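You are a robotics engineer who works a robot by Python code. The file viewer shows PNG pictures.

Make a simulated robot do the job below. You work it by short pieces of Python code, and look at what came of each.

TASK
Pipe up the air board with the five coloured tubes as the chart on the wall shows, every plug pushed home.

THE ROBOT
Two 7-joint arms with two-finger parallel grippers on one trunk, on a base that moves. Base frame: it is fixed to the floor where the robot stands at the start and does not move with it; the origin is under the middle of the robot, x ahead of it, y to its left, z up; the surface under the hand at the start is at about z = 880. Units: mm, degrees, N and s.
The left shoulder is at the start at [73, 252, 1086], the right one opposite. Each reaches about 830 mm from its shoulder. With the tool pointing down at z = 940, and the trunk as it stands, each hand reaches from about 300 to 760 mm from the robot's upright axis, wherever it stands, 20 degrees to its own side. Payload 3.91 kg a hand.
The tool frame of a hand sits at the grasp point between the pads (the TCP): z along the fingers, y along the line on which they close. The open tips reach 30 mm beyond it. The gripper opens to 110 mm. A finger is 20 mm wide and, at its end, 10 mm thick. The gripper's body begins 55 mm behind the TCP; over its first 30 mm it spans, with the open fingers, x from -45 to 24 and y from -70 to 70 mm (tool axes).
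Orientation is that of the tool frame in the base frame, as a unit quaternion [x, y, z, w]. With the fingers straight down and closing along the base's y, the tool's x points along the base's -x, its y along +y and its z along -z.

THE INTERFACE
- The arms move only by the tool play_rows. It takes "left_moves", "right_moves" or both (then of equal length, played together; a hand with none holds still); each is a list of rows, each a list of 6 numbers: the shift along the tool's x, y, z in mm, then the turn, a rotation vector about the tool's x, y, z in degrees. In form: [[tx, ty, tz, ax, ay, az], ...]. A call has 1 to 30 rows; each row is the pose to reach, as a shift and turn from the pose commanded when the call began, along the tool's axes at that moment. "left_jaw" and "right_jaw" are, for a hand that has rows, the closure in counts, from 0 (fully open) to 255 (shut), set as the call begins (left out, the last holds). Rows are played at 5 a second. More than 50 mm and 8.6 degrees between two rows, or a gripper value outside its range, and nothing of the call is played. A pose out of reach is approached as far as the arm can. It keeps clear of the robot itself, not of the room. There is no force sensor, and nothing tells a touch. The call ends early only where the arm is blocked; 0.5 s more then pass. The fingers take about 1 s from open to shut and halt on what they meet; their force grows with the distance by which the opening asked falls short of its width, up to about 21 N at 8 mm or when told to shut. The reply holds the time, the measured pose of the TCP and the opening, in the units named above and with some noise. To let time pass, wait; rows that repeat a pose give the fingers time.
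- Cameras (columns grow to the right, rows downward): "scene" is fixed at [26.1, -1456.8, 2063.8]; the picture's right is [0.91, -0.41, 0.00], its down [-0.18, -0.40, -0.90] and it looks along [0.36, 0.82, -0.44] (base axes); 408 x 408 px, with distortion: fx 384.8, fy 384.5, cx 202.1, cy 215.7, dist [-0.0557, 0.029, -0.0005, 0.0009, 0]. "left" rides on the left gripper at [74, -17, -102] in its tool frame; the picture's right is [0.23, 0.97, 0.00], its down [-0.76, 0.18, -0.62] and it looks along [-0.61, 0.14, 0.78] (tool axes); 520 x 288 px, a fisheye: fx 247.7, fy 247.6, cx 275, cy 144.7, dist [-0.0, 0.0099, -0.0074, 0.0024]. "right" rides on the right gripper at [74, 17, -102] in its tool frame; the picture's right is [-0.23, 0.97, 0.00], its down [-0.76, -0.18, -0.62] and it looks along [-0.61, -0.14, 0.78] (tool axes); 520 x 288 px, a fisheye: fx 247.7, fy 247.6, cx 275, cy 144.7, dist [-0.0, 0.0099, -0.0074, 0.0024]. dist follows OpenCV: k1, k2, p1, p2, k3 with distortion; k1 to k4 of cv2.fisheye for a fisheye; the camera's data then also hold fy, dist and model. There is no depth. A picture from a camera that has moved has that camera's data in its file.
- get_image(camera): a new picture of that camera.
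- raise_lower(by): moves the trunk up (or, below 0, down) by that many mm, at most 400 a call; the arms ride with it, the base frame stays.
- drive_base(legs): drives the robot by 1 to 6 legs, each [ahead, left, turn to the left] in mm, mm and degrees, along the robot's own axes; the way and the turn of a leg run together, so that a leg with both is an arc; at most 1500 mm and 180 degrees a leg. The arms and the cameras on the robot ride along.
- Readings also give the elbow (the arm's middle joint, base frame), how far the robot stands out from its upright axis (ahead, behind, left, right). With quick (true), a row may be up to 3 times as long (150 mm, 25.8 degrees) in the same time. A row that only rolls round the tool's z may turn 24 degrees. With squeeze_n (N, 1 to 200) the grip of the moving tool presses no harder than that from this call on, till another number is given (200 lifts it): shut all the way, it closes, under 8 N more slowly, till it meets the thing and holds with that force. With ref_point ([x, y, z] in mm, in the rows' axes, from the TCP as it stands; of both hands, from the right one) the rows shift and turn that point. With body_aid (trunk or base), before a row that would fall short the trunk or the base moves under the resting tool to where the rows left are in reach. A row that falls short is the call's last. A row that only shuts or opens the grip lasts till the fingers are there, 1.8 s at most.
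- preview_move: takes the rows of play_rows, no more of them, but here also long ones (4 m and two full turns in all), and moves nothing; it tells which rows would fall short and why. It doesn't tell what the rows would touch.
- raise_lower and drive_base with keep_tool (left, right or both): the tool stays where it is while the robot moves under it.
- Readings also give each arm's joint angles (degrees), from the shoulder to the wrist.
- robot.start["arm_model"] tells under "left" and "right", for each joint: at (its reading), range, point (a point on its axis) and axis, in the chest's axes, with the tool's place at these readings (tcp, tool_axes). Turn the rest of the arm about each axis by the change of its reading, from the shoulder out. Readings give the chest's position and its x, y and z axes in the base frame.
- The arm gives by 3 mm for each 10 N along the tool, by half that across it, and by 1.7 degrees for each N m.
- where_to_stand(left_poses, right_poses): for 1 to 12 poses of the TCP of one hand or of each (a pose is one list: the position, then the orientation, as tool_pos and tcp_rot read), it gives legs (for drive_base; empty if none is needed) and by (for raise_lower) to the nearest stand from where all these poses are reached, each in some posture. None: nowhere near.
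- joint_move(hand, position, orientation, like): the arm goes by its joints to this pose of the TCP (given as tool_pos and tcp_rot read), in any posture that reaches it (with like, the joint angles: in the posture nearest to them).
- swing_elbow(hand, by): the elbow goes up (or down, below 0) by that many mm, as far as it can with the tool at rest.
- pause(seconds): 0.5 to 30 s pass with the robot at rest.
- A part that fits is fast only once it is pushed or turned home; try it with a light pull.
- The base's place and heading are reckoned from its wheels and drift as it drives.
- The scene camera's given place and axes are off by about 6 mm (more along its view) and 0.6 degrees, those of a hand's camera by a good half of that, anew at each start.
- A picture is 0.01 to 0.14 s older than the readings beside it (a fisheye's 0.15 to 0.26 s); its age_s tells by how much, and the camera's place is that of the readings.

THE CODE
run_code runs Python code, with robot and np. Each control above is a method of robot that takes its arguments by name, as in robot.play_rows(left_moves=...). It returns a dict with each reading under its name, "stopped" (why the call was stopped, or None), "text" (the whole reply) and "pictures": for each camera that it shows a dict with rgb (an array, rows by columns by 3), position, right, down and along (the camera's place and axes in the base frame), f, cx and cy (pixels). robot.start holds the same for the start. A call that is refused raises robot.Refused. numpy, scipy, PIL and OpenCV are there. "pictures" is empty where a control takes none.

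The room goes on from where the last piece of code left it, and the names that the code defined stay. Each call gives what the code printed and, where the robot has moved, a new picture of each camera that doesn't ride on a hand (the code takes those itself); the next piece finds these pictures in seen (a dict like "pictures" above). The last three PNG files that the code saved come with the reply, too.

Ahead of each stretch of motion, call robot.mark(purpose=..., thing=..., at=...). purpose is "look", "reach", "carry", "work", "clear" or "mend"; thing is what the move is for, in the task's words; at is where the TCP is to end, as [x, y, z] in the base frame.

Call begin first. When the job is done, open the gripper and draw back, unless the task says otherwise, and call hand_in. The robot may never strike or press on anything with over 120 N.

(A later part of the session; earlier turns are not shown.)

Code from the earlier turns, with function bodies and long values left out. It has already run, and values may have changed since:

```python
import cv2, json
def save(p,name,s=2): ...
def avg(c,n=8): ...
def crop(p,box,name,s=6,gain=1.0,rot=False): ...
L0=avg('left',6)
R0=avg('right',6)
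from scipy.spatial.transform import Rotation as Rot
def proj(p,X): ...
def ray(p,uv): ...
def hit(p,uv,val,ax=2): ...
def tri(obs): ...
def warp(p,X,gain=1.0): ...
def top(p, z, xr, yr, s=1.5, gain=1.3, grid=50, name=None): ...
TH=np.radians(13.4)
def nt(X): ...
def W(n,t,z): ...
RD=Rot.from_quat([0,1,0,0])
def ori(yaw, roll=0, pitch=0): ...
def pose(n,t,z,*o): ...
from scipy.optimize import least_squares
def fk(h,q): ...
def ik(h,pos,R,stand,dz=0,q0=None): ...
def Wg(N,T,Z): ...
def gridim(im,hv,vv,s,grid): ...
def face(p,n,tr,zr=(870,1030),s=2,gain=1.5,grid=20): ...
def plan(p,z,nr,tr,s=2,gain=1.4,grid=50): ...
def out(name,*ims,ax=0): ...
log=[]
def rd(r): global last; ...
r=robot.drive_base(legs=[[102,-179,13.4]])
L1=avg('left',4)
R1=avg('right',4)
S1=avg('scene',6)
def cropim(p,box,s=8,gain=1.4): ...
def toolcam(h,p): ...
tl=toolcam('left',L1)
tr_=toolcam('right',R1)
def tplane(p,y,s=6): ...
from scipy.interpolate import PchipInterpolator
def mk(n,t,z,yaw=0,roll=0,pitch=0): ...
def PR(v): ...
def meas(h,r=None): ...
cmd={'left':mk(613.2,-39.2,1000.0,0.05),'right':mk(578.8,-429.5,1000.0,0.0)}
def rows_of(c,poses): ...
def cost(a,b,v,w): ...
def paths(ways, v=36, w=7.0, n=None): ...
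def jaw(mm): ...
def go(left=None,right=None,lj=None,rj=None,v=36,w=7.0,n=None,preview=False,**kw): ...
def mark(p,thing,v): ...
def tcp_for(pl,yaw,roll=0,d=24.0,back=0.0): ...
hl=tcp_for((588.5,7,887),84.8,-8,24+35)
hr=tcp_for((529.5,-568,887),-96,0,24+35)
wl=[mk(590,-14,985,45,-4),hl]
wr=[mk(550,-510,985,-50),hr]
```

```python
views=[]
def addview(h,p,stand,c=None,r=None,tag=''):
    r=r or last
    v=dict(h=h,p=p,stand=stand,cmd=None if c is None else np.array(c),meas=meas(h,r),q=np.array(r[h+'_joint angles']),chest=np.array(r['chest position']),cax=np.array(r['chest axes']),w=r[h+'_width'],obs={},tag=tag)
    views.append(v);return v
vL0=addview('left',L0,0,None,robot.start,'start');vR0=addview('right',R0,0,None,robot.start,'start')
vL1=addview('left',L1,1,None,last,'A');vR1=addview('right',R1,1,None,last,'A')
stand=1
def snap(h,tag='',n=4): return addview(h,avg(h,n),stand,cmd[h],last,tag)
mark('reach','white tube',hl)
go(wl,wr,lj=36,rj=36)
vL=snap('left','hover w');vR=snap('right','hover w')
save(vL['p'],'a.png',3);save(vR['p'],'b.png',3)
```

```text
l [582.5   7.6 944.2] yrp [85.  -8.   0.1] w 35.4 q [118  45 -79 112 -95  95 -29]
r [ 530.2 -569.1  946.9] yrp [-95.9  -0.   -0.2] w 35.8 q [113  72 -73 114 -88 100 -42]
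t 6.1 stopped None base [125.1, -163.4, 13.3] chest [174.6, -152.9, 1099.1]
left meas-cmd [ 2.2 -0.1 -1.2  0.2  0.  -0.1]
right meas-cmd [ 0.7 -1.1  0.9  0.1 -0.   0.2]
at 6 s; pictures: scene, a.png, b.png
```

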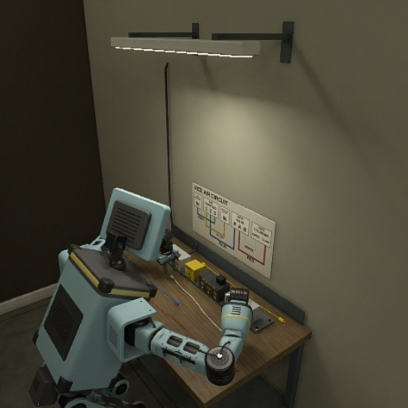

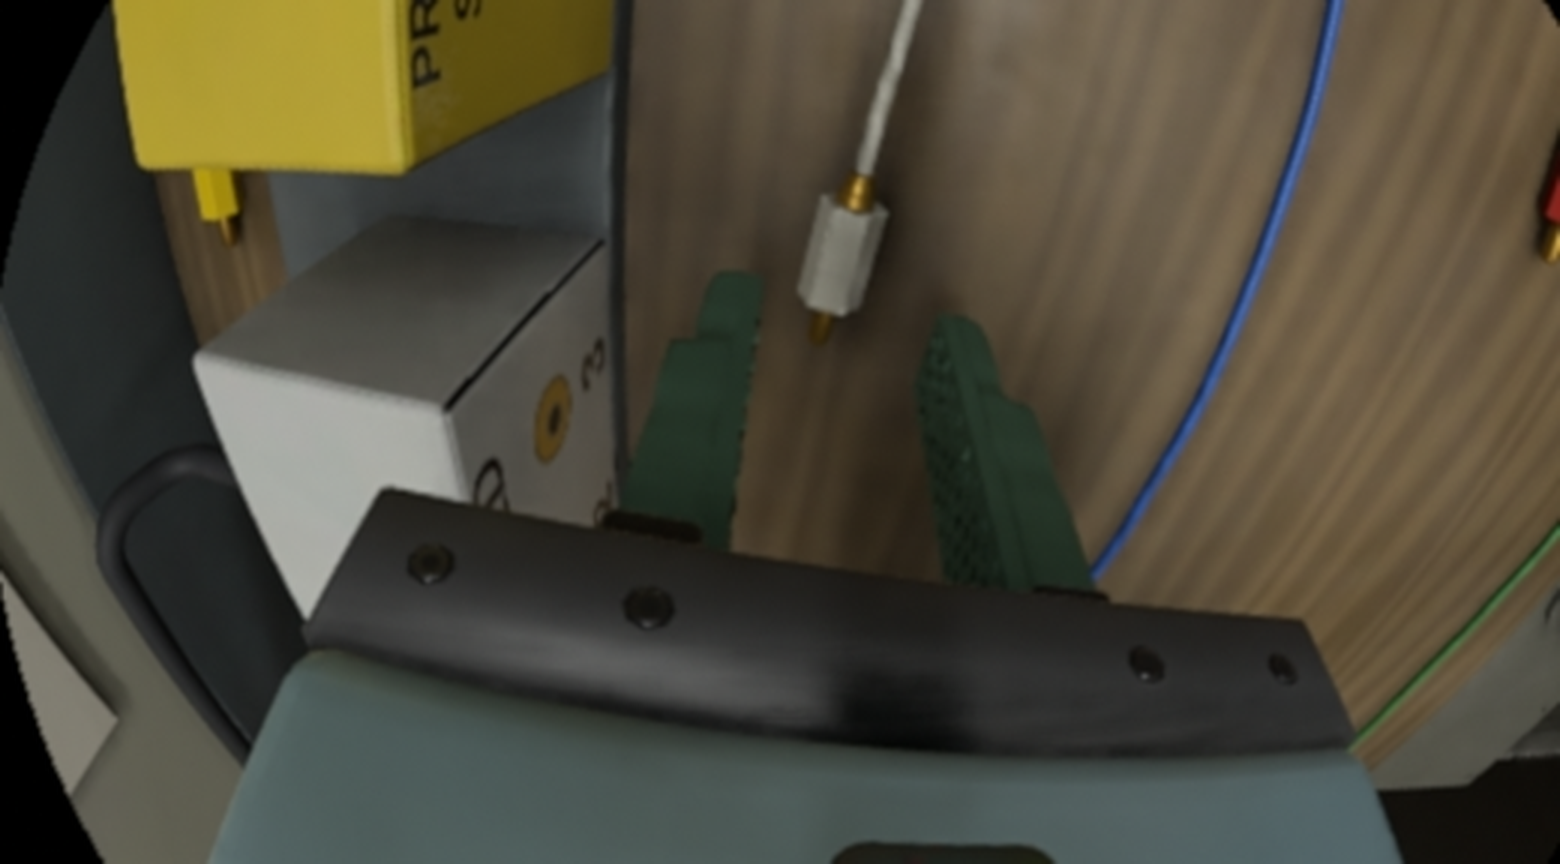

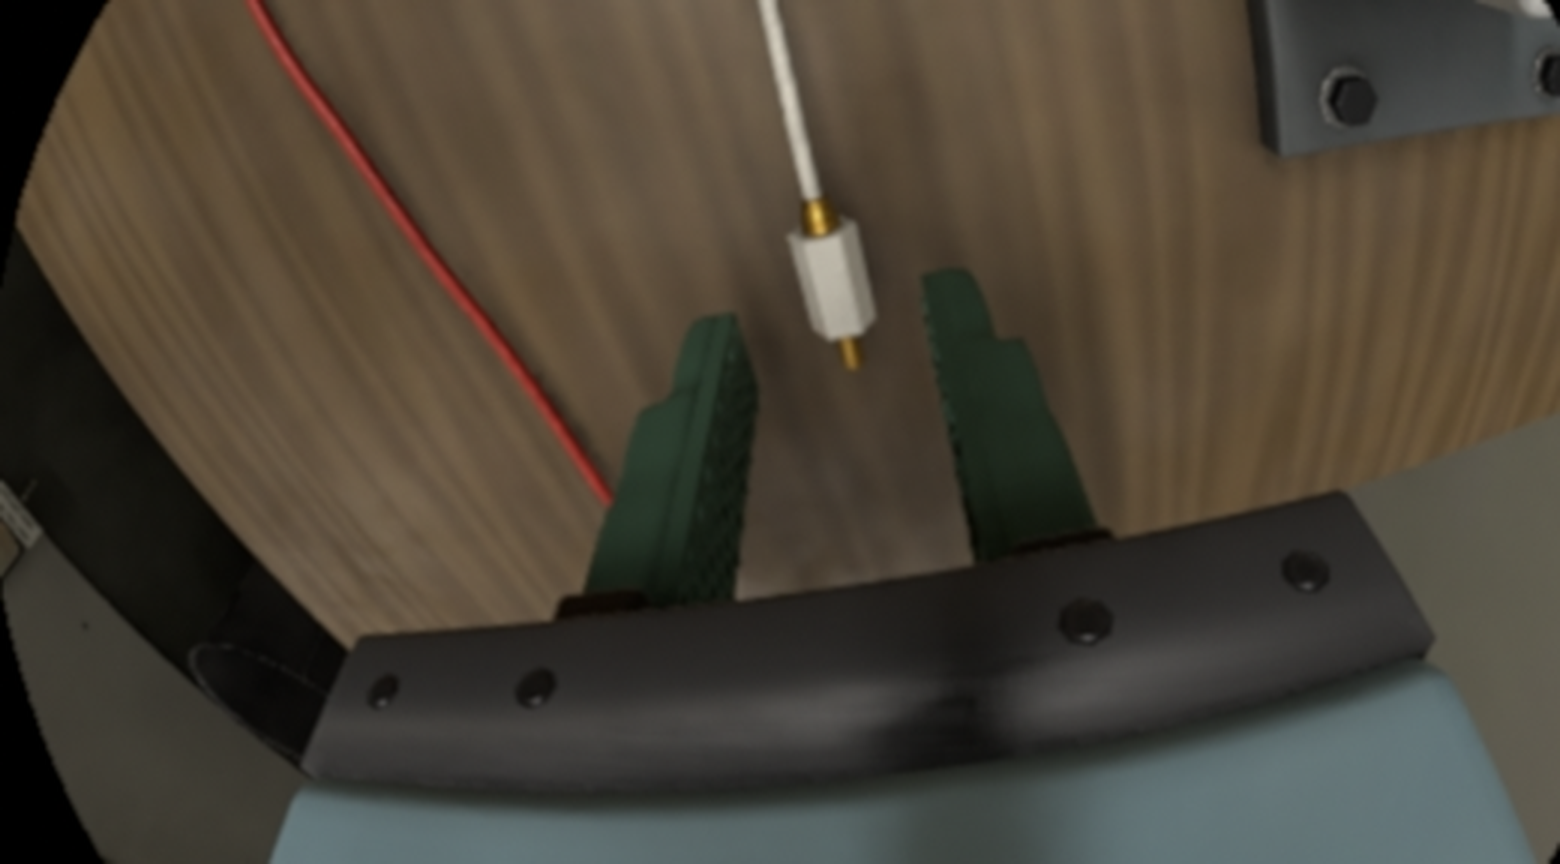

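```python
def zoom(p,c,hw=20,hh=None,s=10,gain=1.5,pts=None,lines=None,grid=10,gam=1.0):
    hh=hh or hw;x0=int(round(c[0]))-hw;y0=int(round(c[1]))-hh
    U,V=np.meshgrid(x0+np.arange(2*hw*s)/s,y0+np.arange(2*hh*s)/s)
    a=cv2.remap(np.asarray(p['rgb'],np.float32),U.astype(np.float32),V.astype(np.float32),cv2.INTER_CUBIC)
    im=np.clip(255*(np.clip(a*gain,0,255)/255)**gam,0,255).astype(np.uint8).copy()
    if grid:
        ov=im.copy()
        for x in range(int(np.ceil(x0/grid))*grid,x0+2*hw,grid):
            cv2.line(ov,((x-x0)*s,0),((x-x0)*s,im.shape[0]),(0,255,255),1)
            for a_ in (im,ov):cv2.putText(a_,str(x),((x-x0)*s+2,12),0,0.42,(255,0,255),1)
        for y in range(int(np.ceil(y0/grid))*grid,y0+2*hh,grid):
            cv2.line(ov,(0,(y-y0)*s),(im.shape[1],(y-y0)*s),(0,255,255),1)
            for a_ in (im,ov):cv2.putText(a_,str(y),(2,(y-y0)*s-2),0,0.42,(255,0,255),1)
        im=cv2.addWeighted(im,0.75,ov,0.25,0)
    for l in (lines or []):
        q=np.round((np.asarray(l)-[x0,y0])*s*16).astype(np.int32);cv2.polylines(im,[q],False,(255,0,255),1,cv2.LINE_AA,4)
    for q in (pts if pts is not None else []):
        cv2.drawMarker(im,(int(round((q[0]-x0)*s)),int(round((q[1]-y0)*s))),(255,0,0),cv2.MARKER_CROSS,9,1)
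    return im
def row(*ims):
    w=max(i.shape[0] for i in ims);return np.concatenate([np.pad(i,((0,w-i.shape[0]),(0,4),(0,0))) for i in ims],1)
k=dict(gain=2.0,gam=0.7)
out('a.png',row(zoom(L0,(185,95),**k),zoom(L0,(367,130),**k),zoom(vL['p'],(245,105),**k),zoom(vL['p'],(315,120),**k)),
 row(zoom(R1,(375,95),**k),zoom(R0,(190,130),**k),zoom(vR['p'],(315,105),**k),zoom(vR['p'],(243,120),**k)))
k=dict(gain=2.5,gam=0.7,hw=12,s=12)
out('b.png',row(*[zoom(vL['p'],c,**k) for c in [(143,187),(216,202),(382,221),(427,222),(128,164),(434,206)]]),
 row(*[zoom(vR['p'],c,**k) for c in [(435,190),(362,207),(178,229),(128,230),(447,163),(119,212)]]))
out('c.png',row(zoom(vL['p'],(280,85),25,35,12),zoom(vR['p'],(277,94),25,35,12)))
```

```text
at 6 s; pictures: a.png, b.png, c.png
```

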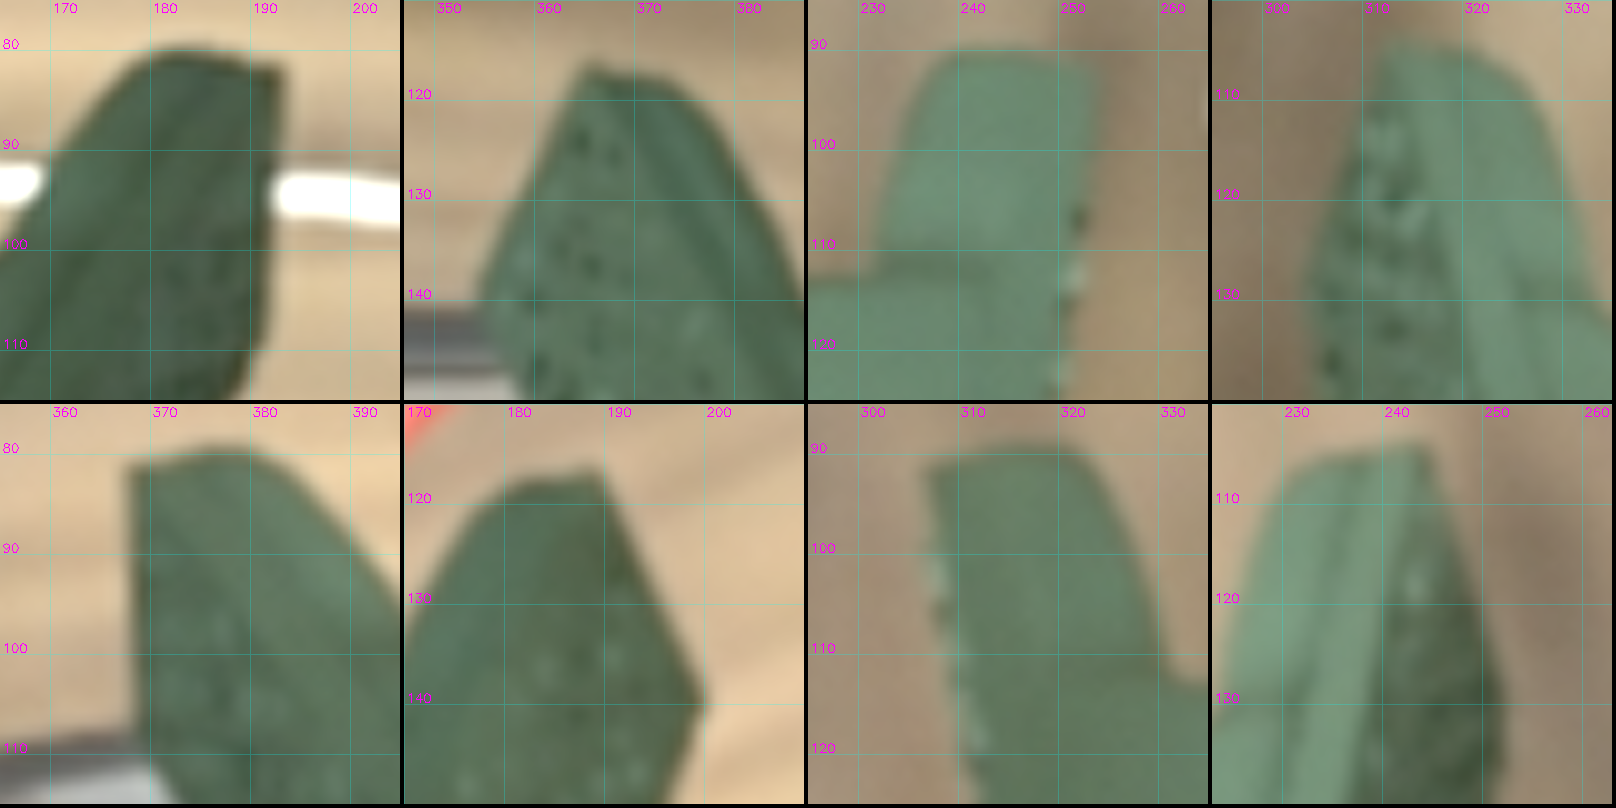

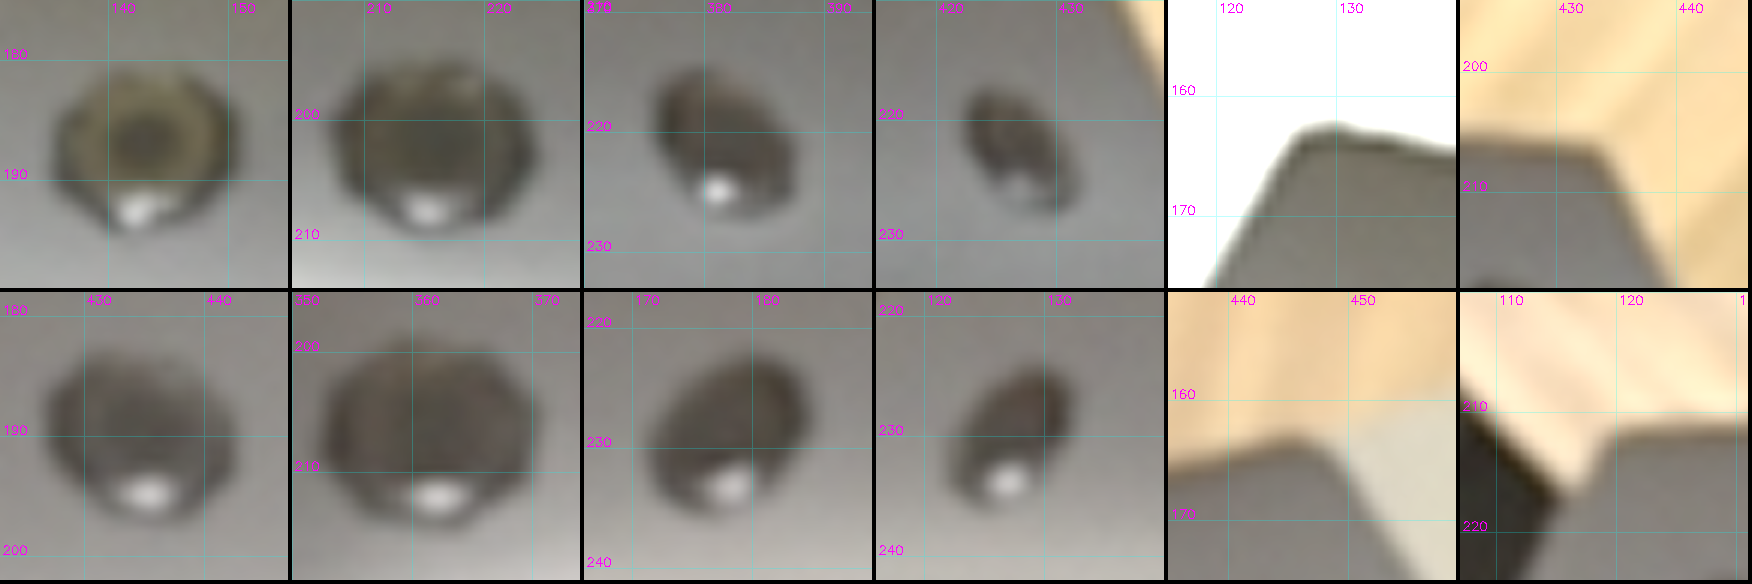

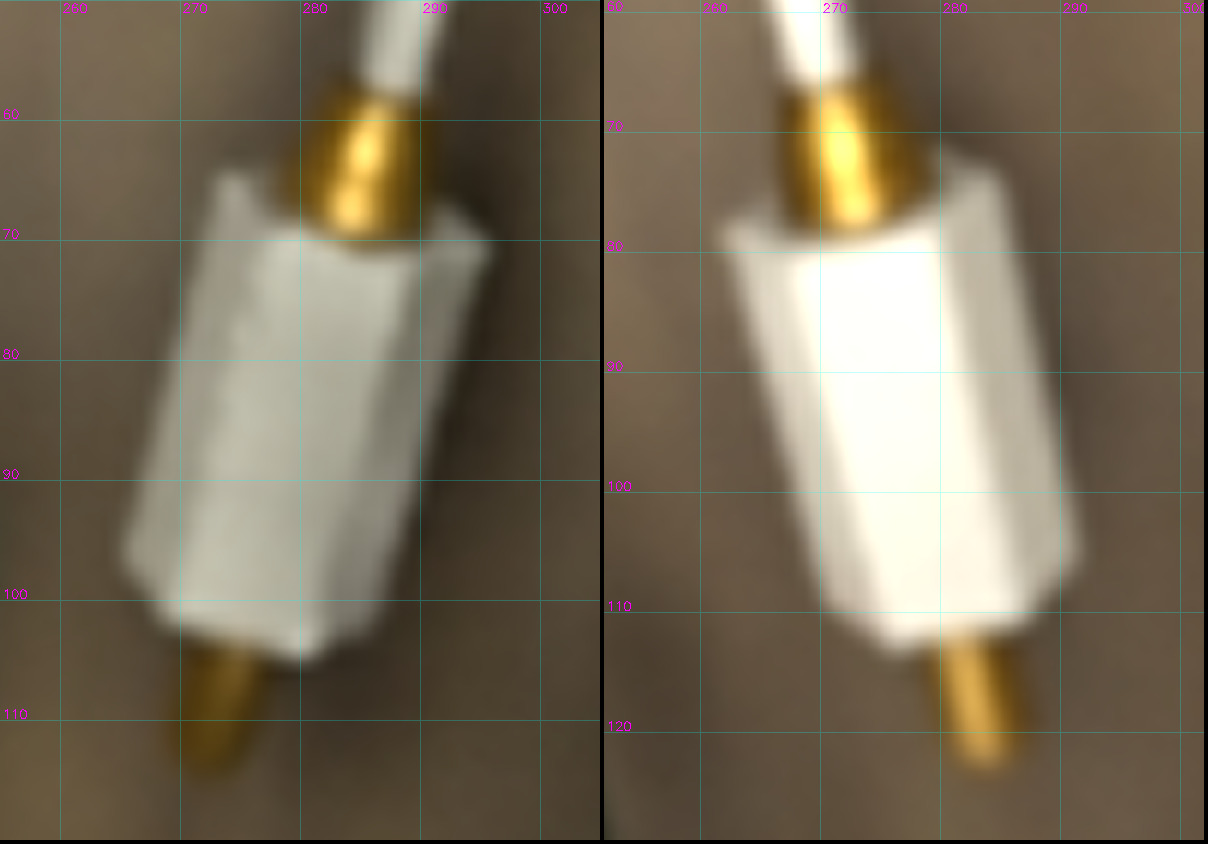

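```python
from scipy.special import ndtr
NV=np.array([np.cos(TH),np.sin(TH),0]);TV=np.array([-np.sin(TH),np.cos(TH),0]);ZV=np.array([0,0,1.])
def rays(p,U,V):
    a=(U-p['cx'])/p['f'];b=(V-p['cy'])/p['fy'];d=p['dist'];td=np.hypot(a,b)+1e-12;th=td.copy()
    for _ in range(12): th=td/(1+d[0]*th**2+d[1]*th**4+d[2]*th**6+d[3]*th**8)
    return (np.sin(th)*a/td)[...,None]*p['right']+(np.sin(th)*b/td)[...,None]*p['down']+np.cos(th)[...,None]*p['along']
def ringfit(p,n,t,z,excl=None,Ro=None,hole=True,rad=14):
    img=np.asarray(p['rgb'],float)
    for it in range(2):
        c=proj(p,W(n,t,z));x0,y0=int(c[0]),int(c[1])
        U,V=np.meshgrid(np.arange(max(x0-35,0),min(x0+36,520)),np.arange(max(y0-30,0),min(y0+31,288)))
        w=rays(p,U*1.,V*1.);X=p['position']+w*((n-p['position']@NV)/(w@NV))[...,None]
        T=X@TV;Z=X[...,2];gT=np.gradient(T);gZ=np.gradient(Z)
        m=np.hypot(T-t,Z-z)<rad
        if excl is not None:m&=~excl(U,V)
        I=img[V[m],U[m]];Tm,Zm=T[m],Z[m];g=[a[m] for a in (*gT,*gZ)]
        def f(x):
            dt,dz=Tm-x[0],Zm-x[1];r=np.hypot(dt,dz)+1e-9
            gr=np.hypot((dt*g[0]+dz*g[2])/r,(dt*g[1]+dz*g[3])/r)
            A=[np.ones_like(r),dt/10,dz/10,ndtr(((Ro or x[2])-r)/gr/0.9)]
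            if hole:A.append(ndtr((x[3]-r)/gr/0.9))
            A=np.stack(A,1);co=np.linalg.lstsq(A,I,rcond=None)[0]
            return np.r_[(A@co-I).ravel(),(x[2]-10.3)*0.5,(x[3]-3.5)*0.5]
        s=least_squares(f,[t,z,10.3,3.5],loss='soft_l1',f_scale=5);t,z=s.x[:2]
    return proj(p,W(n,t,z)),s.x,np.sqrt(np.mean(s.fun**2))
ini={id(vL0):dict(BL=(243,926),M2=(82.4,926),M3=(32,926),A=(-241,926),B=(-292,926),OPEN=(-399,926)),
id(vL1):dict(BL=(258,921),M1=(144,921),YIN=(-72,921),P=(-186,921),A=(-238,921),B=(-290,921)),
id(vR1):dict(P=(-180,928),A=(-230,927),B=(-280,927),OPEN=(-389,925),CL=(-482,924)),
id(vL):dict(M3=tuple(nt(p_:=vL['p']['position']+ray(vL['p'],(184,139.5))*(650-vL['p']['position']@NV)/(ray(vL['p'],(184,139.5))@NV))[1:]))}
for v in views:
    for k,(t,z) in ini.get(id(v),{}).items():
        ex=(lambda U,V:(U<432)&(V>100+(U-409)*0.0)&(V-(U-420)*1.2>110)) if (v is vR1 and k=='B') else None
        uv,x,e=ringfit(v['p'],650,t,z,ex);v['obs'][k]=uv;print(v['h'],v['tag'],k,np.round(uv,2),np.round(x,2),round(e,1))
for v in views:
    c=v['p'];s=1 if v['h']=='right' else -1
    p,R=PR(v['meas']);tc=toolcam(v['h'],c)
    Rc=np.stack([c['right'],c['down'],c['along']],1)@np.stack([tc['right'],tc['down'],tc['along']],1).T
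    pf,Rf,_=fk(v['h'],v['q']);pf=v['chest']+v['cax'].T@pf
    print(v['h'],v['tag'],np.round(R.inv().apply(c['position']-p),1),np.round((R.inv()*Rot.from_matrix(Rc)).as_rotvec(degrees=True),2),np.round(nt(pf-p),1))
```

```text
left start BL [458.49 165.15] [243.4  926.09  10.13   2.65] 2.4
left start M2 [337.26 170.02] [ 82.62 926.37  10.58   2.81] 3.7
left start M3 [287.89 170.76] [ 32.21 926.45  10.58   2.88] 3.7
left start A [ 73.35 165.67] [-241.64  926.76    9.65    3.14] 1.7
left start B [ 51.29 164.34] [-292.65  926.84    9.58    2.94] 1.9
left start OPEN [ 16.68 161.84] [-400.4   926.96   10.38    1.44] 1.6
left A BL [482.06 165.75] [258.26 919.95   9.72   1.72] 2.0
left A M1 [428.88 152.37] [144.71 920.48  10.61   2.67] 2.3
left A YIN [226.31 109.07] [-71.79 920.61  11.56   3.08] 4.4
left A P [109.68  89.93] [-185.85  920.97    9.85    3.29] 2.4
left A A [70.18 84.35] [-237.95  920.93    9.87    3.46] 2.4
left A B [38.8  80.41] [-290.09  921.06    9.78    3.19] 2.3
right A P [506.53 110.99] [-179.56  928.17    9.7     2.91] 2.5
right A A [476.31 116.62] [-229.81  927.48    9.73    3.15] 2.3
right A B [438.77 123.5 ] [-280.53  926.81    9.76    3.2 ] 2.5
right A OPEN [335.46 141.74] [-388.46  925.35   10.77    3.05] 3.7
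right A CL [237.5  158.18] [-482.49  924.02   10.84    3.01] 3.4
left hover w M3 [184.31 139.45] [ 50.18 909.96  11.81   3.44] 3.4
left start [  74.7  -18.7 -102. ] [ 0.06  0.01 -0.02] [-0.  -0.1  0.5]
right start [  72.4   16.9 -102.5] [-0.02 -0.14  0.07] [ 0.1 -0.7  1.5]
left A [  75.4  -15.2 -101.3] [ 0.06 -0.11  0.02] [-0.2  1.1  1.2]
right A [  74.5   17.9 -101. ] [ 0.08 -0.06  0.03] [-0.2 -0.8  1.5]
left hover w [  74.2  -15.7 -101.5] [-0.09 -0.01 -0.09] [-1.6 -1.4 -0.3]
right hover w [  74.    17.2 -102.6] [-0.09  0.16  0.05] [-1.5  0.1 -1.5]
at 6 s; pictures: none, as the robot has not moved
```

```python
TC={'left':toolcam('left',L1),'right':toolcam('right',R1)}
def pose0(v):
    p,R=PR(v['meas']);c=v['p'];tc=TC[v['h']]
    Rc=Rot.from_matrix(np.stack([c['right'],c['down'],c['along']],1)@np.stack([tc['right'],tc['down'],tc['along']],1).T)
    Rs=[R,Rc];wt=[1,1]
    Rm=Rot.concatenate(Rs).mean()
    ps=[p,c['position']-Rm.apply(tc['position'])]
    pf,_,_=fk(v['h'],v['q']);ps.append(v['chest']+v['cax'].T@pf);wt.append(0.4)
    return np.average(ps,0,wt),Rm
def camt(h,x):
    tc=TC[h];Rr=Rot.from_rotvec(np.radians(x[3:6]));q=dict(tc)
    q.update(position=tc['position']+x[:3],right=Rr.apply(tc['right']),down=Rr.apply(tc['down']),along=Rr.apply(tc['along']));return q
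def camw(ct,p,R,rgb=None):
    q=dict(ct);M=R.as_matrix();q.update(position=p+M@ct['position'],right=M@ct['right'],down=M@ct['down'],along=M@ct['along'])
    if rgb is not None:q['rgb']=rgb
    return q
PAR={}
def par(k,val,sig): PAR[k]=dict(x=np.array(val,float).ravel(),x0=np.array(val,float).ravel(),s=np.broadcast_to(np.array(sig,float),np.array(val).ravel().shape).copy())
for h in TC:par('cam'+h,np.zeros(6),[3,3,3,.35,.35,.35])
par('pad',[9,30,0],[2,.5,.5]);par('scr',[24,23.6,43.2,-64.5],[3,5,5,3]);par('bar',[24,50,-56],[1,5,1.5])
par('board',[648,0,922],[20,2,20]);par('st0',[0,0,0],[15,15,1.5]);par('st1',[0,0,0],[1e-3,1e-3,1e-4])
PT=dict(BL=256,M1=143,M2=92,M3=41,YIN=-72,P=-184,A=-235,B=-286,OPEN=-390,CL=-483)
for k,t in PT.items():par('t'+k,[t],30)
par('hex',[26,8,887],[3,2,6]);par('wL',[588.5,7,85],20);par('wR',[529.5,-568,-96],20)
def portW(P_,k):
    b=P_['board'];t=P_['t'+k][0];return W(b[0]-np.tan(np.radians(b[1]))*(t+130),t,b[2])
def hexpt(P_,k,end,ang):
    n,t,yw=P_[k];L,Rr,z=P_['hex'];a=np.radians(ang);y=np.radians(yw)
    d=np.array([np.cos(y),np.sin(y),0]);l=np.array([-np.sin(y),np.cos(y),0])
    return W(*(np.array([n,t,z])+d*end*L/2+l*Rr*np.cos(a)+ZV*Rr*np.sin(a)))   # ang 0 = plug's left, 180 = its right
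toolobs={'left':[(('pad',1,-1,110),(193.7,81.5),.5),(('pad',-1,-1,110),(191.5,108),1.5),(('pad',1,1,110),(365.3,116),.5),(('pad',-1,1,110),(354,139.8),.8),
 (('pad',1,-1,35.7),(254,91.5),.7),(('pad',1,1,35.7),(312.8,103.5),.7),(('pad',-1,1,35.7),(304.3,128),1.2),
 (('scr',-1,2),(143.2,187.5),.4),(('scr',-1,1),(215.8,202.3),.4),(('scr',1,1),(381.8,221.1),.4),(('scr',1,2),(427.2,222.6),.4),(('bar',-1),(126.5,162.3),1),(('bar',1),(434,206.3),1)],
'right':[(('pad',1,1,110),(367.3,81),.5),(('pad',-1,1,110),(368.3,108),1.5),(('pad',1,-1,110),(189.3,116),.5),(('pad',-1,-1,110),(200.5,140.3),.8),
 (('pad',1,1,35.7),(306,91),.7),(('pad',1,-1,35.7),(244.7,103.7),.7),(('pad',-1,-1,35.7),(252.3,129),1.2),
 (('scr',1,2),(434.8,190),.4),(('scr',1,1),(361.7,206.8),.4),(('scr',-1,1),(178.2,229),.4),(('scr',-1,2),(127.3,230.3),.4),(('bar',1),(448.3,162.8),1),(('bar',-1),(119,211.5),1)]}
def toolpt(P_,k):
    if k[0]=='pad':a=P_['pad'];return [k[1]*a[0],k[2]*(k[3]/2+a[2]),a[1]]
    if k[0]=='scr':a=P_['scr'];return [a[0],k[1]*a[k[2]],a[3]]
    a=P_['bar'];return [a[0],k[1]*a[1],a[2]]
vL['obs'].update({('wL',-1,180):(273.2,64.3),('wL',-1,0):(296.2,70.3),('wL',1,180):(265.2,97),('wL',1,0):(286.5,102),('wL',1,120):(268.5,102),('wL',1,60):(281,105.2),('wL',-1,120):(277,68.8),('wL',-1,60):(289.3,71)})
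vR['obs'].update({('wR',-1,180):(261.5,78),('wR',-1,0):(284.8,73.5),('wR',1,180):(270.3,109),('wR',1,0):(291.8,105.7),('wR',1,120):(275.8,113.7),('wR',1,60):(287.3,111.3),('wR',-1,120):(267.7,79.5),('wR',-1,60):(279.3,77.5)})
vL1['obs'].update({('wL',-1,0):(318.8,37.5),('wL',-1,180):(312.1,53.4),('wL',1,0):(344.8,48.5),('wL',1,60):(344.2,54.5),('wL',1,120):(340.7,63),('wL',-1,60):(317.6,44.2),('wL',-1,120):(314.5,51.5)})
vR1['obs'].update({('wR',-1,180):(135.8,46.3),('wR',-1,0):(139.9,61.5),('wR',1,180):(115.5,52.8),('wR',1,120):(113.5,59.2),('wR',1,60):(115.7,66.3),('wR',-1,120):(134.9,52.4),('wR',-1,60):(136.1,59.5)})
vL0['obs'].update({('wL',1,120):(267.95,107.25),('wL',-1,120):(240.65,105.75),('wL',1,60):(268.45,99.15),('wL',-1,60):(240.95,97.25),('wL',1,0):(269.15,93.15),('wL',-1,0):(241.45,90.75)})
def stx(P_,s,p,R):
    a=P_['st%d'%s];Rz=Rot.from_euler('z',a[2],degrees=True);c=W(600,-130,0)
    return c+Rz.apply(p-c)+W(a[0],a[1],0),Rz*R
def vpose(P_,i):
    v=views[i]
    if 'p0' not in v:v['p0']=pose0(v)
    p,R=v['p0'];e=P_.get('v%d'%i,np.zeros(6))
    return stx(P_,v['stand'],p+e[:3],Rot.from_rotvec(np.radians(e[3:]))*R)
def cur(): return {k:v['x'] for k,v in PAR.items()}
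def vcam(v,P_=None):
    P_=P_ or cur();i=[j for j,u in enumerate(views) if u is v][0]
    return camw(camt(v['h'],P_['cam'+v['h']]),*vpose(P_,i),v['p']['rgb'])
def BA(show=True):
    for i,v in enumerate(views):
        if v['obs'] and 'v%d'%i not in PAR:par('v%d'%i,np.zeros(6),[.55]*3+[.07]*3)
    ks=list(PAR);ix=np.cumsum([0]+[len(PAR[k]['x']) for k in ks])
    x0=np.concatenate([PAR[k]['x0'] for k in ks]);sg=np.concatenate([PAR[k]['s'] for k in ks])
    def f(x,rep=False):
        P_={k:x[ix[j]:ix[j+1]] for j,k in enumerate(ks)};res=[(x-x0)/sg];ct={h:camt(h,P_['cam'+h]) for h in TC}
        for h in TC:
            e=proj(ct[h],[toolpt(P_,o[0]) for o in toolobs[h]])-np.array([o[1] for o in toolobs[h]])
            res.append((e/np.array([o[2] for o in toolobs[h]])[:,None]).ravel())
            if rep:print(h,'tool',np.round(e,1).tolist())
        for i,v in enumerate(views):
            if not v['obs']:continue
            c=camw(ct[v['h']],*vpose(P_,i));kk=list(v['obs'])
            e=proj(c,[portW(P_,k) if isinstance(k,str) else hexpt(P_,*k) for k in kk])-np.array([v['obs'][k] for k in kk])
            res.append((e/np.array([.25 if isinstance(k,str) else .6 for k in kk])[:,None]).ravel())
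            if rep:print(i,v['h'],v['tag'],'rms',np.round(np.sqrt((e**2).mean()),2),'max',np.round(np.abs(e).max(),2),np.round(P_['v%d'%i],2))
        return np.concatenate(res)
    s=least_squares(f,np.concatenate([PAR[k]['x'] for k in ks]),x_scale=sg.clip(1e-3,1),max_nfev=15)
    sd=np.sqrt(np.diag(np.linalg.inv(s.jac.T@s.jac)))
    for j,k in enumerate(ks):
        PAR[k]['x']=s.x[ix[j]:ix[j+1]].copy();PAR[k]['sd']=sd[ix[j]:ix[j+1]]
        if show and not (k[0]=='v' and k[1:].isdigit()):print(k,np.round(PAR[k]['x'],2),'+-',np.round(PAR[k]['sd'],2))
    if show:f(s.x,True)
BA()
```

```text
camleft [ 2.12 -4.24 -1.29 -0.23  0.09  0.18] +- [0.56 0.39 0.68 0.1  0.18 0.11]
camright [-0.1  -2.35  2.75 -0.02  0.51 -0.3 ] +- [0.56 0.31 0.66 0.09 0.19 0.11]
pad [ 9.68 29.82  0.49] +- [0.17 0.46 0.2 ]
scr [ 23.34  24.92  45.37 -63.79] +- [0.59 0.3  0.52 0.67]
bar [ 23.12  54.24 -55.62] +- [0.62 0.67 0.72]
board [ 6.4488e+02 -3.0000e-01  9.2801e+02] +- [0.5  0.07 0.99]
st0 [-0.6   4.82  0.09] +- [0.9  0.88 0.11]
st1 [0. 0. 0.] +- [0. 0. 0.]
tBL [245.5] +- [1.99]
tM1 [134.67] +- [1.28]
tM2 [84.77] +- [1.01]
tM3 [34.4] +- [0.79]
tYIN [-75.95] +- [0.5]
tP [-186.23] +- [0.53]
tA [-236.35] +- [0.53]
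tB [-286.51] +- [0.53]
tOPEN [-391.98] +- [0.49]
tCL [-482.45] +- [0.63]
hex [ 26.75   8.21 883.6 ] +- [0.23 0.11 1.2 ]
wL [589.56   2.44  84.62] +- [0.46 0.64 0.45]
wR [ 528.88 -571.26  -96.25] +- [0.47 0.8  0.52]
left tool [[-0.1, -0.3], [0.6, 0.4], [-0.1, -0.0], [0.0, -1.0], [0.0, 0.1], [-0.0, 0.1], [-0.4, 0.7], [-0.1, 0.2], [-0.0, -0.0], [0.1, -0.1], [-0.1, -0.0], [0.3, -0.5], [0.5, -0.1]]
right tool [[0.4, -0.1], [0.2, 0.9], [0.3, 0.2], [0.4, -0.3], [0.1, 0.2], [0.2, -0.3], [1.3, 0.6], [-0.1, -0.0], [-0.1, 0.0], [-0.0, -0.0], [-0.0, -0.1], [-0.4, 0.2], [-0.4, 0.5]]
0 left start rms 0.27 max 0.72 [-0.    0.01 -0.64  0.01  0.02  0.  ]
2 left A rms 0.32 max 0.72 [ 0.58  0.03  0.15  0.02 -0.01 -0.01]
3 right A rms 0.36 max 1.24 [-0.14 -0.75  0.23 -0.06  0.01  0.01]
4 left hover w rms 0.44 max 0.92 [-0.58  0.16  0.59  0.   -0.   -0.  ]
5 right hover w rms 0.39 max 0.72 [ 0.14  0.57 -0.31  0.01 -0.    0.  ]
at 6 s; pictures: none, as the robot has not moved
```

```python
def tomk(p,R):
    e=(Rot.from_euler('z',-TH)*R*RD.inv()).as_euler('ZXY',degrees=True);return np.r_[nt(p),e[0],e[1],-e[2]]
def vidx(v): return [j for j,u in enumerate(views) if u is v][0]
def vtool(v): return tomk(*vpose(cur(),vidx(v)))
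off={}
for v in (vL,vR): off[v['h']]=vtool(v)-v['cmd'];print(np.round(off[v['h']],2))
P_=cur()
gl=tcp_for((*P_['wL'][:2],884.3),P_['wL'][2],-5,25,2)-off['left']*[1,1,.6,0,0,0]
gr=tcp_for((*P_['wR'][:2],884.3),P_['wR'][2],0,24,2)-off['right']*[1,1,.6,0,0,0]
print(gl,gr)
mark('reach','white tube',gl)
go([gl],[gr],lj=27,rj=27,n=5)
vL=snap('left','down w');vR=snap('right','down w')
out('a.png',row(zoom(vL['p'],(280,115),60,65,7),zoom(vR['p'],(277,115),60,65,7)))
```

```text
[ 0.81 -0.11 -0.97  0.22  0.08 -0.1 ]
[ 0.78 -0.46  0.55  0.12  0.04  0.07]
[ 5.86389472e+02  7.56991428e-01  9.09784045e+02  8.46209952e+01
 -5.00000000e+00  0.00000000e+00] [ 528.31844427 -568.81266757  907.97013128  -96.25263736    0.
    0.        ]
l [5.856e+02 6.000e-01 9.123e+02] yrp [84.7 -4.9 -0.1] w 27.2 q [115  43 -81 108 -97  94 -30]
r [ 528.  -569.4  910. ] yrp [-96.3   0.1  -0.1] w 26.8 q [109  73 -75 114 -91  95 -42]
t 7.4 stopped None base [125.1, -163.3, 13.3] chest [175.0, -152.4, 1099.9]
left meas-cmd [-0.8 -0.1  2.5  0.1  0.1  0.1]
right meas-cmd [-0.3 -0.6  2.  -0.1  0.1  0.1]
at 7 s; pictures: scene, a.png
```

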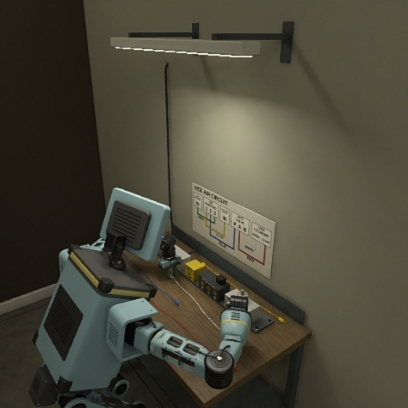

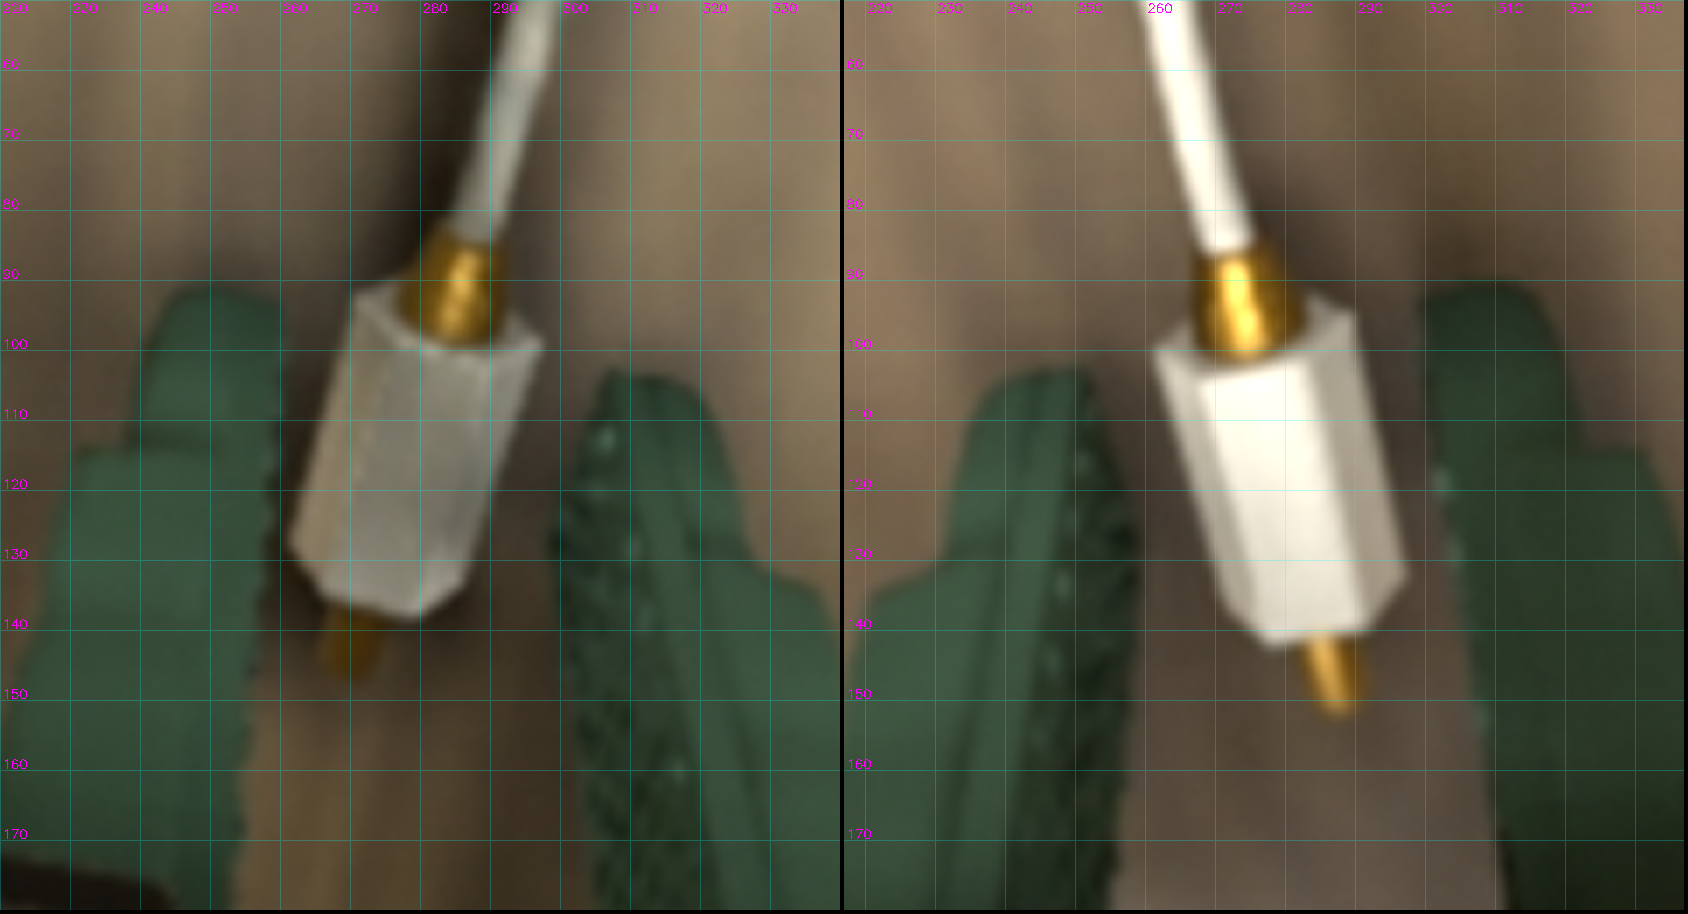

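```python
vL['obs'].update({('wL',-1,180):(270.6,92),('wL',-1,0):(297.8,99.3),('wL',1,180):(261.2,128.2),('wL',1,0):(286.3,133.5),('wL',1,120):(265.8,135.2),('wL',1,60):(279.3,138.8),('wL',-1,60):(289.5,102.7)})
vR['obs'].update({('wR',-1,180):(261,99.8),('wR',-1,0):(289.7,94.5),('wR',1,180):(271.3,136.5),('wR',1,0):(297.6,132.3),('wR',1,120):(277.2,142.8),('wR',1,60):(291.5,140),('wR',-1,120):(267.7,104),('wR',-1,60):(282.5,101.7)})
for v in (vL,vR):print(np.round(tomk(*pose0(v))-v['cmd'],2))
BA()
```

```text
[-0.28 -0.66  2.    0.18  0.07  0.13]
[ 0.08 -0.92  1.97 -0.1   0.02  0.09]
camleft [ 2.02 -4.26 -1.31 -0.23  0.12  0.18] +- [0.54 0.38 0.66 0.1  0.18 0.11]
camright [-0.21 -2.3   2.72 -0.01  0.56 -0.28] +- [0.54 0.3  0.65 0.09 0.19 0.1 ]
pad [ 9.68 29.82  0.49] +- [0.17 0.46 0.19]
scr [ 23.22  24.94  45.42 -63.75] +- [0.57 0.29 0.51 0.66]
bar [ 23.04  54.25 -55.61] +- [0.62 0.66 0.72]
board [ 6.4482e+02 -3.1000e-01  9.2793e+02] +- [0.44 0.07 0.96]
st0 [-0.65  4.61  0.09] +- [0.89 0.86 0.11]
st1 [0. 0. 0.] +- [0. 0. 0.]
tBL [245.28] +- [1.95]
tM1 [134.43] +- [1.24]
tM2 [84.54] +- [0.97]
tM3 [34.16] +- [0.76]
tYIN [-76.15] +- [0.47]
tP [-186.41] +- [0.51]
tA [-236.52] +- [0.51]
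tB [-286.65] +- [0.52]
tOPEN [-392.07] +- [0.47]
tCL [-482.54] +- [0.59]
hex [ 26.71   8.28 883.44] +- [0.21 0.09 1.12]
wL [589.53   2.21  84.48] +- [0.37 0.6  0.36]
wR [ 528.72 -571.46  -96.65] +- [0.39 0.7  0.37]
left tool [[-0.0, -0.3], [0.6, 0.3], [-0.0, -0.0], [0.1, -1.1], [0.1, 0.1], [0.0, 0.1], [-0.4, 0.6], [-0.1, 0.2], [-0.0, -0.0], [0.1, -0.1], [-0.1, -0.0], [0.4, -0.5], [0.6, -0.1]]
right tool [[0.5, -0.0], [0.3, 0.9], [0.3, 0.3], [0.4, -0.3], [0.1, 0.2], [0.2, -0.2], [1.3, 0.6], [-0.1, -0.0], [-0.1, 0.0], [-0.0, -0.0], [-0.0, -0.1], [-0.4, 0.2], [-0.4, 0.5]]
0 left start rms 0.27 max 0.67 [-0.    0.01 -0.67  0.01  0.02  0.  ]
2 left A rms 0.31 max 0.74 [ 0.57 -0.16  0.06  0.03 -0.01 -0.01]
3 right A rms 0.38 max 1.25 [-0.18 -0.81  0.23 -0.06  0.01  0.01]
4 left hover w rms 0.44 max 0.91 [-0.58 -0.08  0.5  -0.   -0.   -0.01]
5 right hover w rms 0.4 max 0.73 [ 0.07  0.42 -0.24  0.01 -0.   -0.  ]
6 left down w rms 0.39 max 0.67 [-0.    0.46  0.32  0.01 -0.    0.  ]
7 right down w rms 0.27 max 0.72 [ 0.13  0.18 -0.17  0.    0.    0.01]
at 7 s; pictures: none, as the robot has not moved
```

```python
for v in (vL,vR):
    p=robot.get_image(camera=v['h']);print(p['text']);p=p['pictures'][v['h']]
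    print(v['p']['position'],p['position'],v['p']['age_s'],p['age_s'])
    a=np.asarray(p['rgb'],np.float32).mean(2)[60:150,255:305];b=np.asarray(v['p']['rgb'],np.float32).mean(2)[60:150,255:305]
    print(cv2.phaseCorrelate(a,b))
    P0,R0_=PR(v['cmd']);print('cam-derived minus cmd',np.round(nt(p['position']-R0_.apply(TC[v['h']]['position'])-P0),2))
```

```text
taken
[ 589.3   63.  1014.5] [ 589.3   63.  1014.5] 0.238 0.238
((0.05170358329271707, -0.028160175290466327), 0.9951650710635715)
cam-derived minus cmd [ 0.39 -1.61  1.62]
taken
[ 654.2 -356.2 1012.1] [ 654.2 -356.2 1012.1] 0.181 0.181
((0.004845547947606832, 0.011103769391333174), 0.9641500214470757)
cam-derived minus cmd [ 0.56 -1.01  2.13]
at 7 s; pictures: none, as the robot has not moved
```

```python
def grip(lj=None,rj=None,n=1,**kw):
    a={}
    if lj is not None:a.update(left_moves=[[0]*6]*n,left_jaw=jaw(lj))
    if rj is not None:a.update(right_moves=[[0]*6]*n,right_jaw=jaw(rj))
    r=robot.play_rows(**a,**kw);rd(r)
    for h in cmd:print(h,'meas-cmd',np.round(meas(h)-cmd[h],1))
grip(0,0)
vL=snap('left','grip w');vR=snap('right','grip w')
for v in (vL,vR):print(np.round(tomk(*pose0(v))-v['cmd'],2))
out('a.png',row(zoom(vL['p'],(280,115),60,65,7),zoom(vR['p'],(277,115),60,65,7)))
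```

```text
l [5.852e+02 1.000e-01 9.111e+02] yrp [84.6 -4.7 -0.2] w 14.6 q [115  42 -81 108 -97  94 -30]
r [ 526.7 -569.8  911.1] yrp [-96.2   0.    0. ] w 14.7 q [109  73 -75 115 -91  95 -42]
t 8.2 stopped None base [125.1, -163.4, 13.3] chest [174.8, -152.5, 1099.8]
left meas-cmd [-1.2 -0.7  1.3  0.   0.3  0.2]
right meas-cmd [-1.6 -1.   3.1  0.1  0.  -0. ]
[-1.03 -0.53  1.47  0.04  0.33  0.18]
[-1.15 -0.55  2.24 -0.   -0.02  0.04]
at 8 s; pictures: scene, a.png
```

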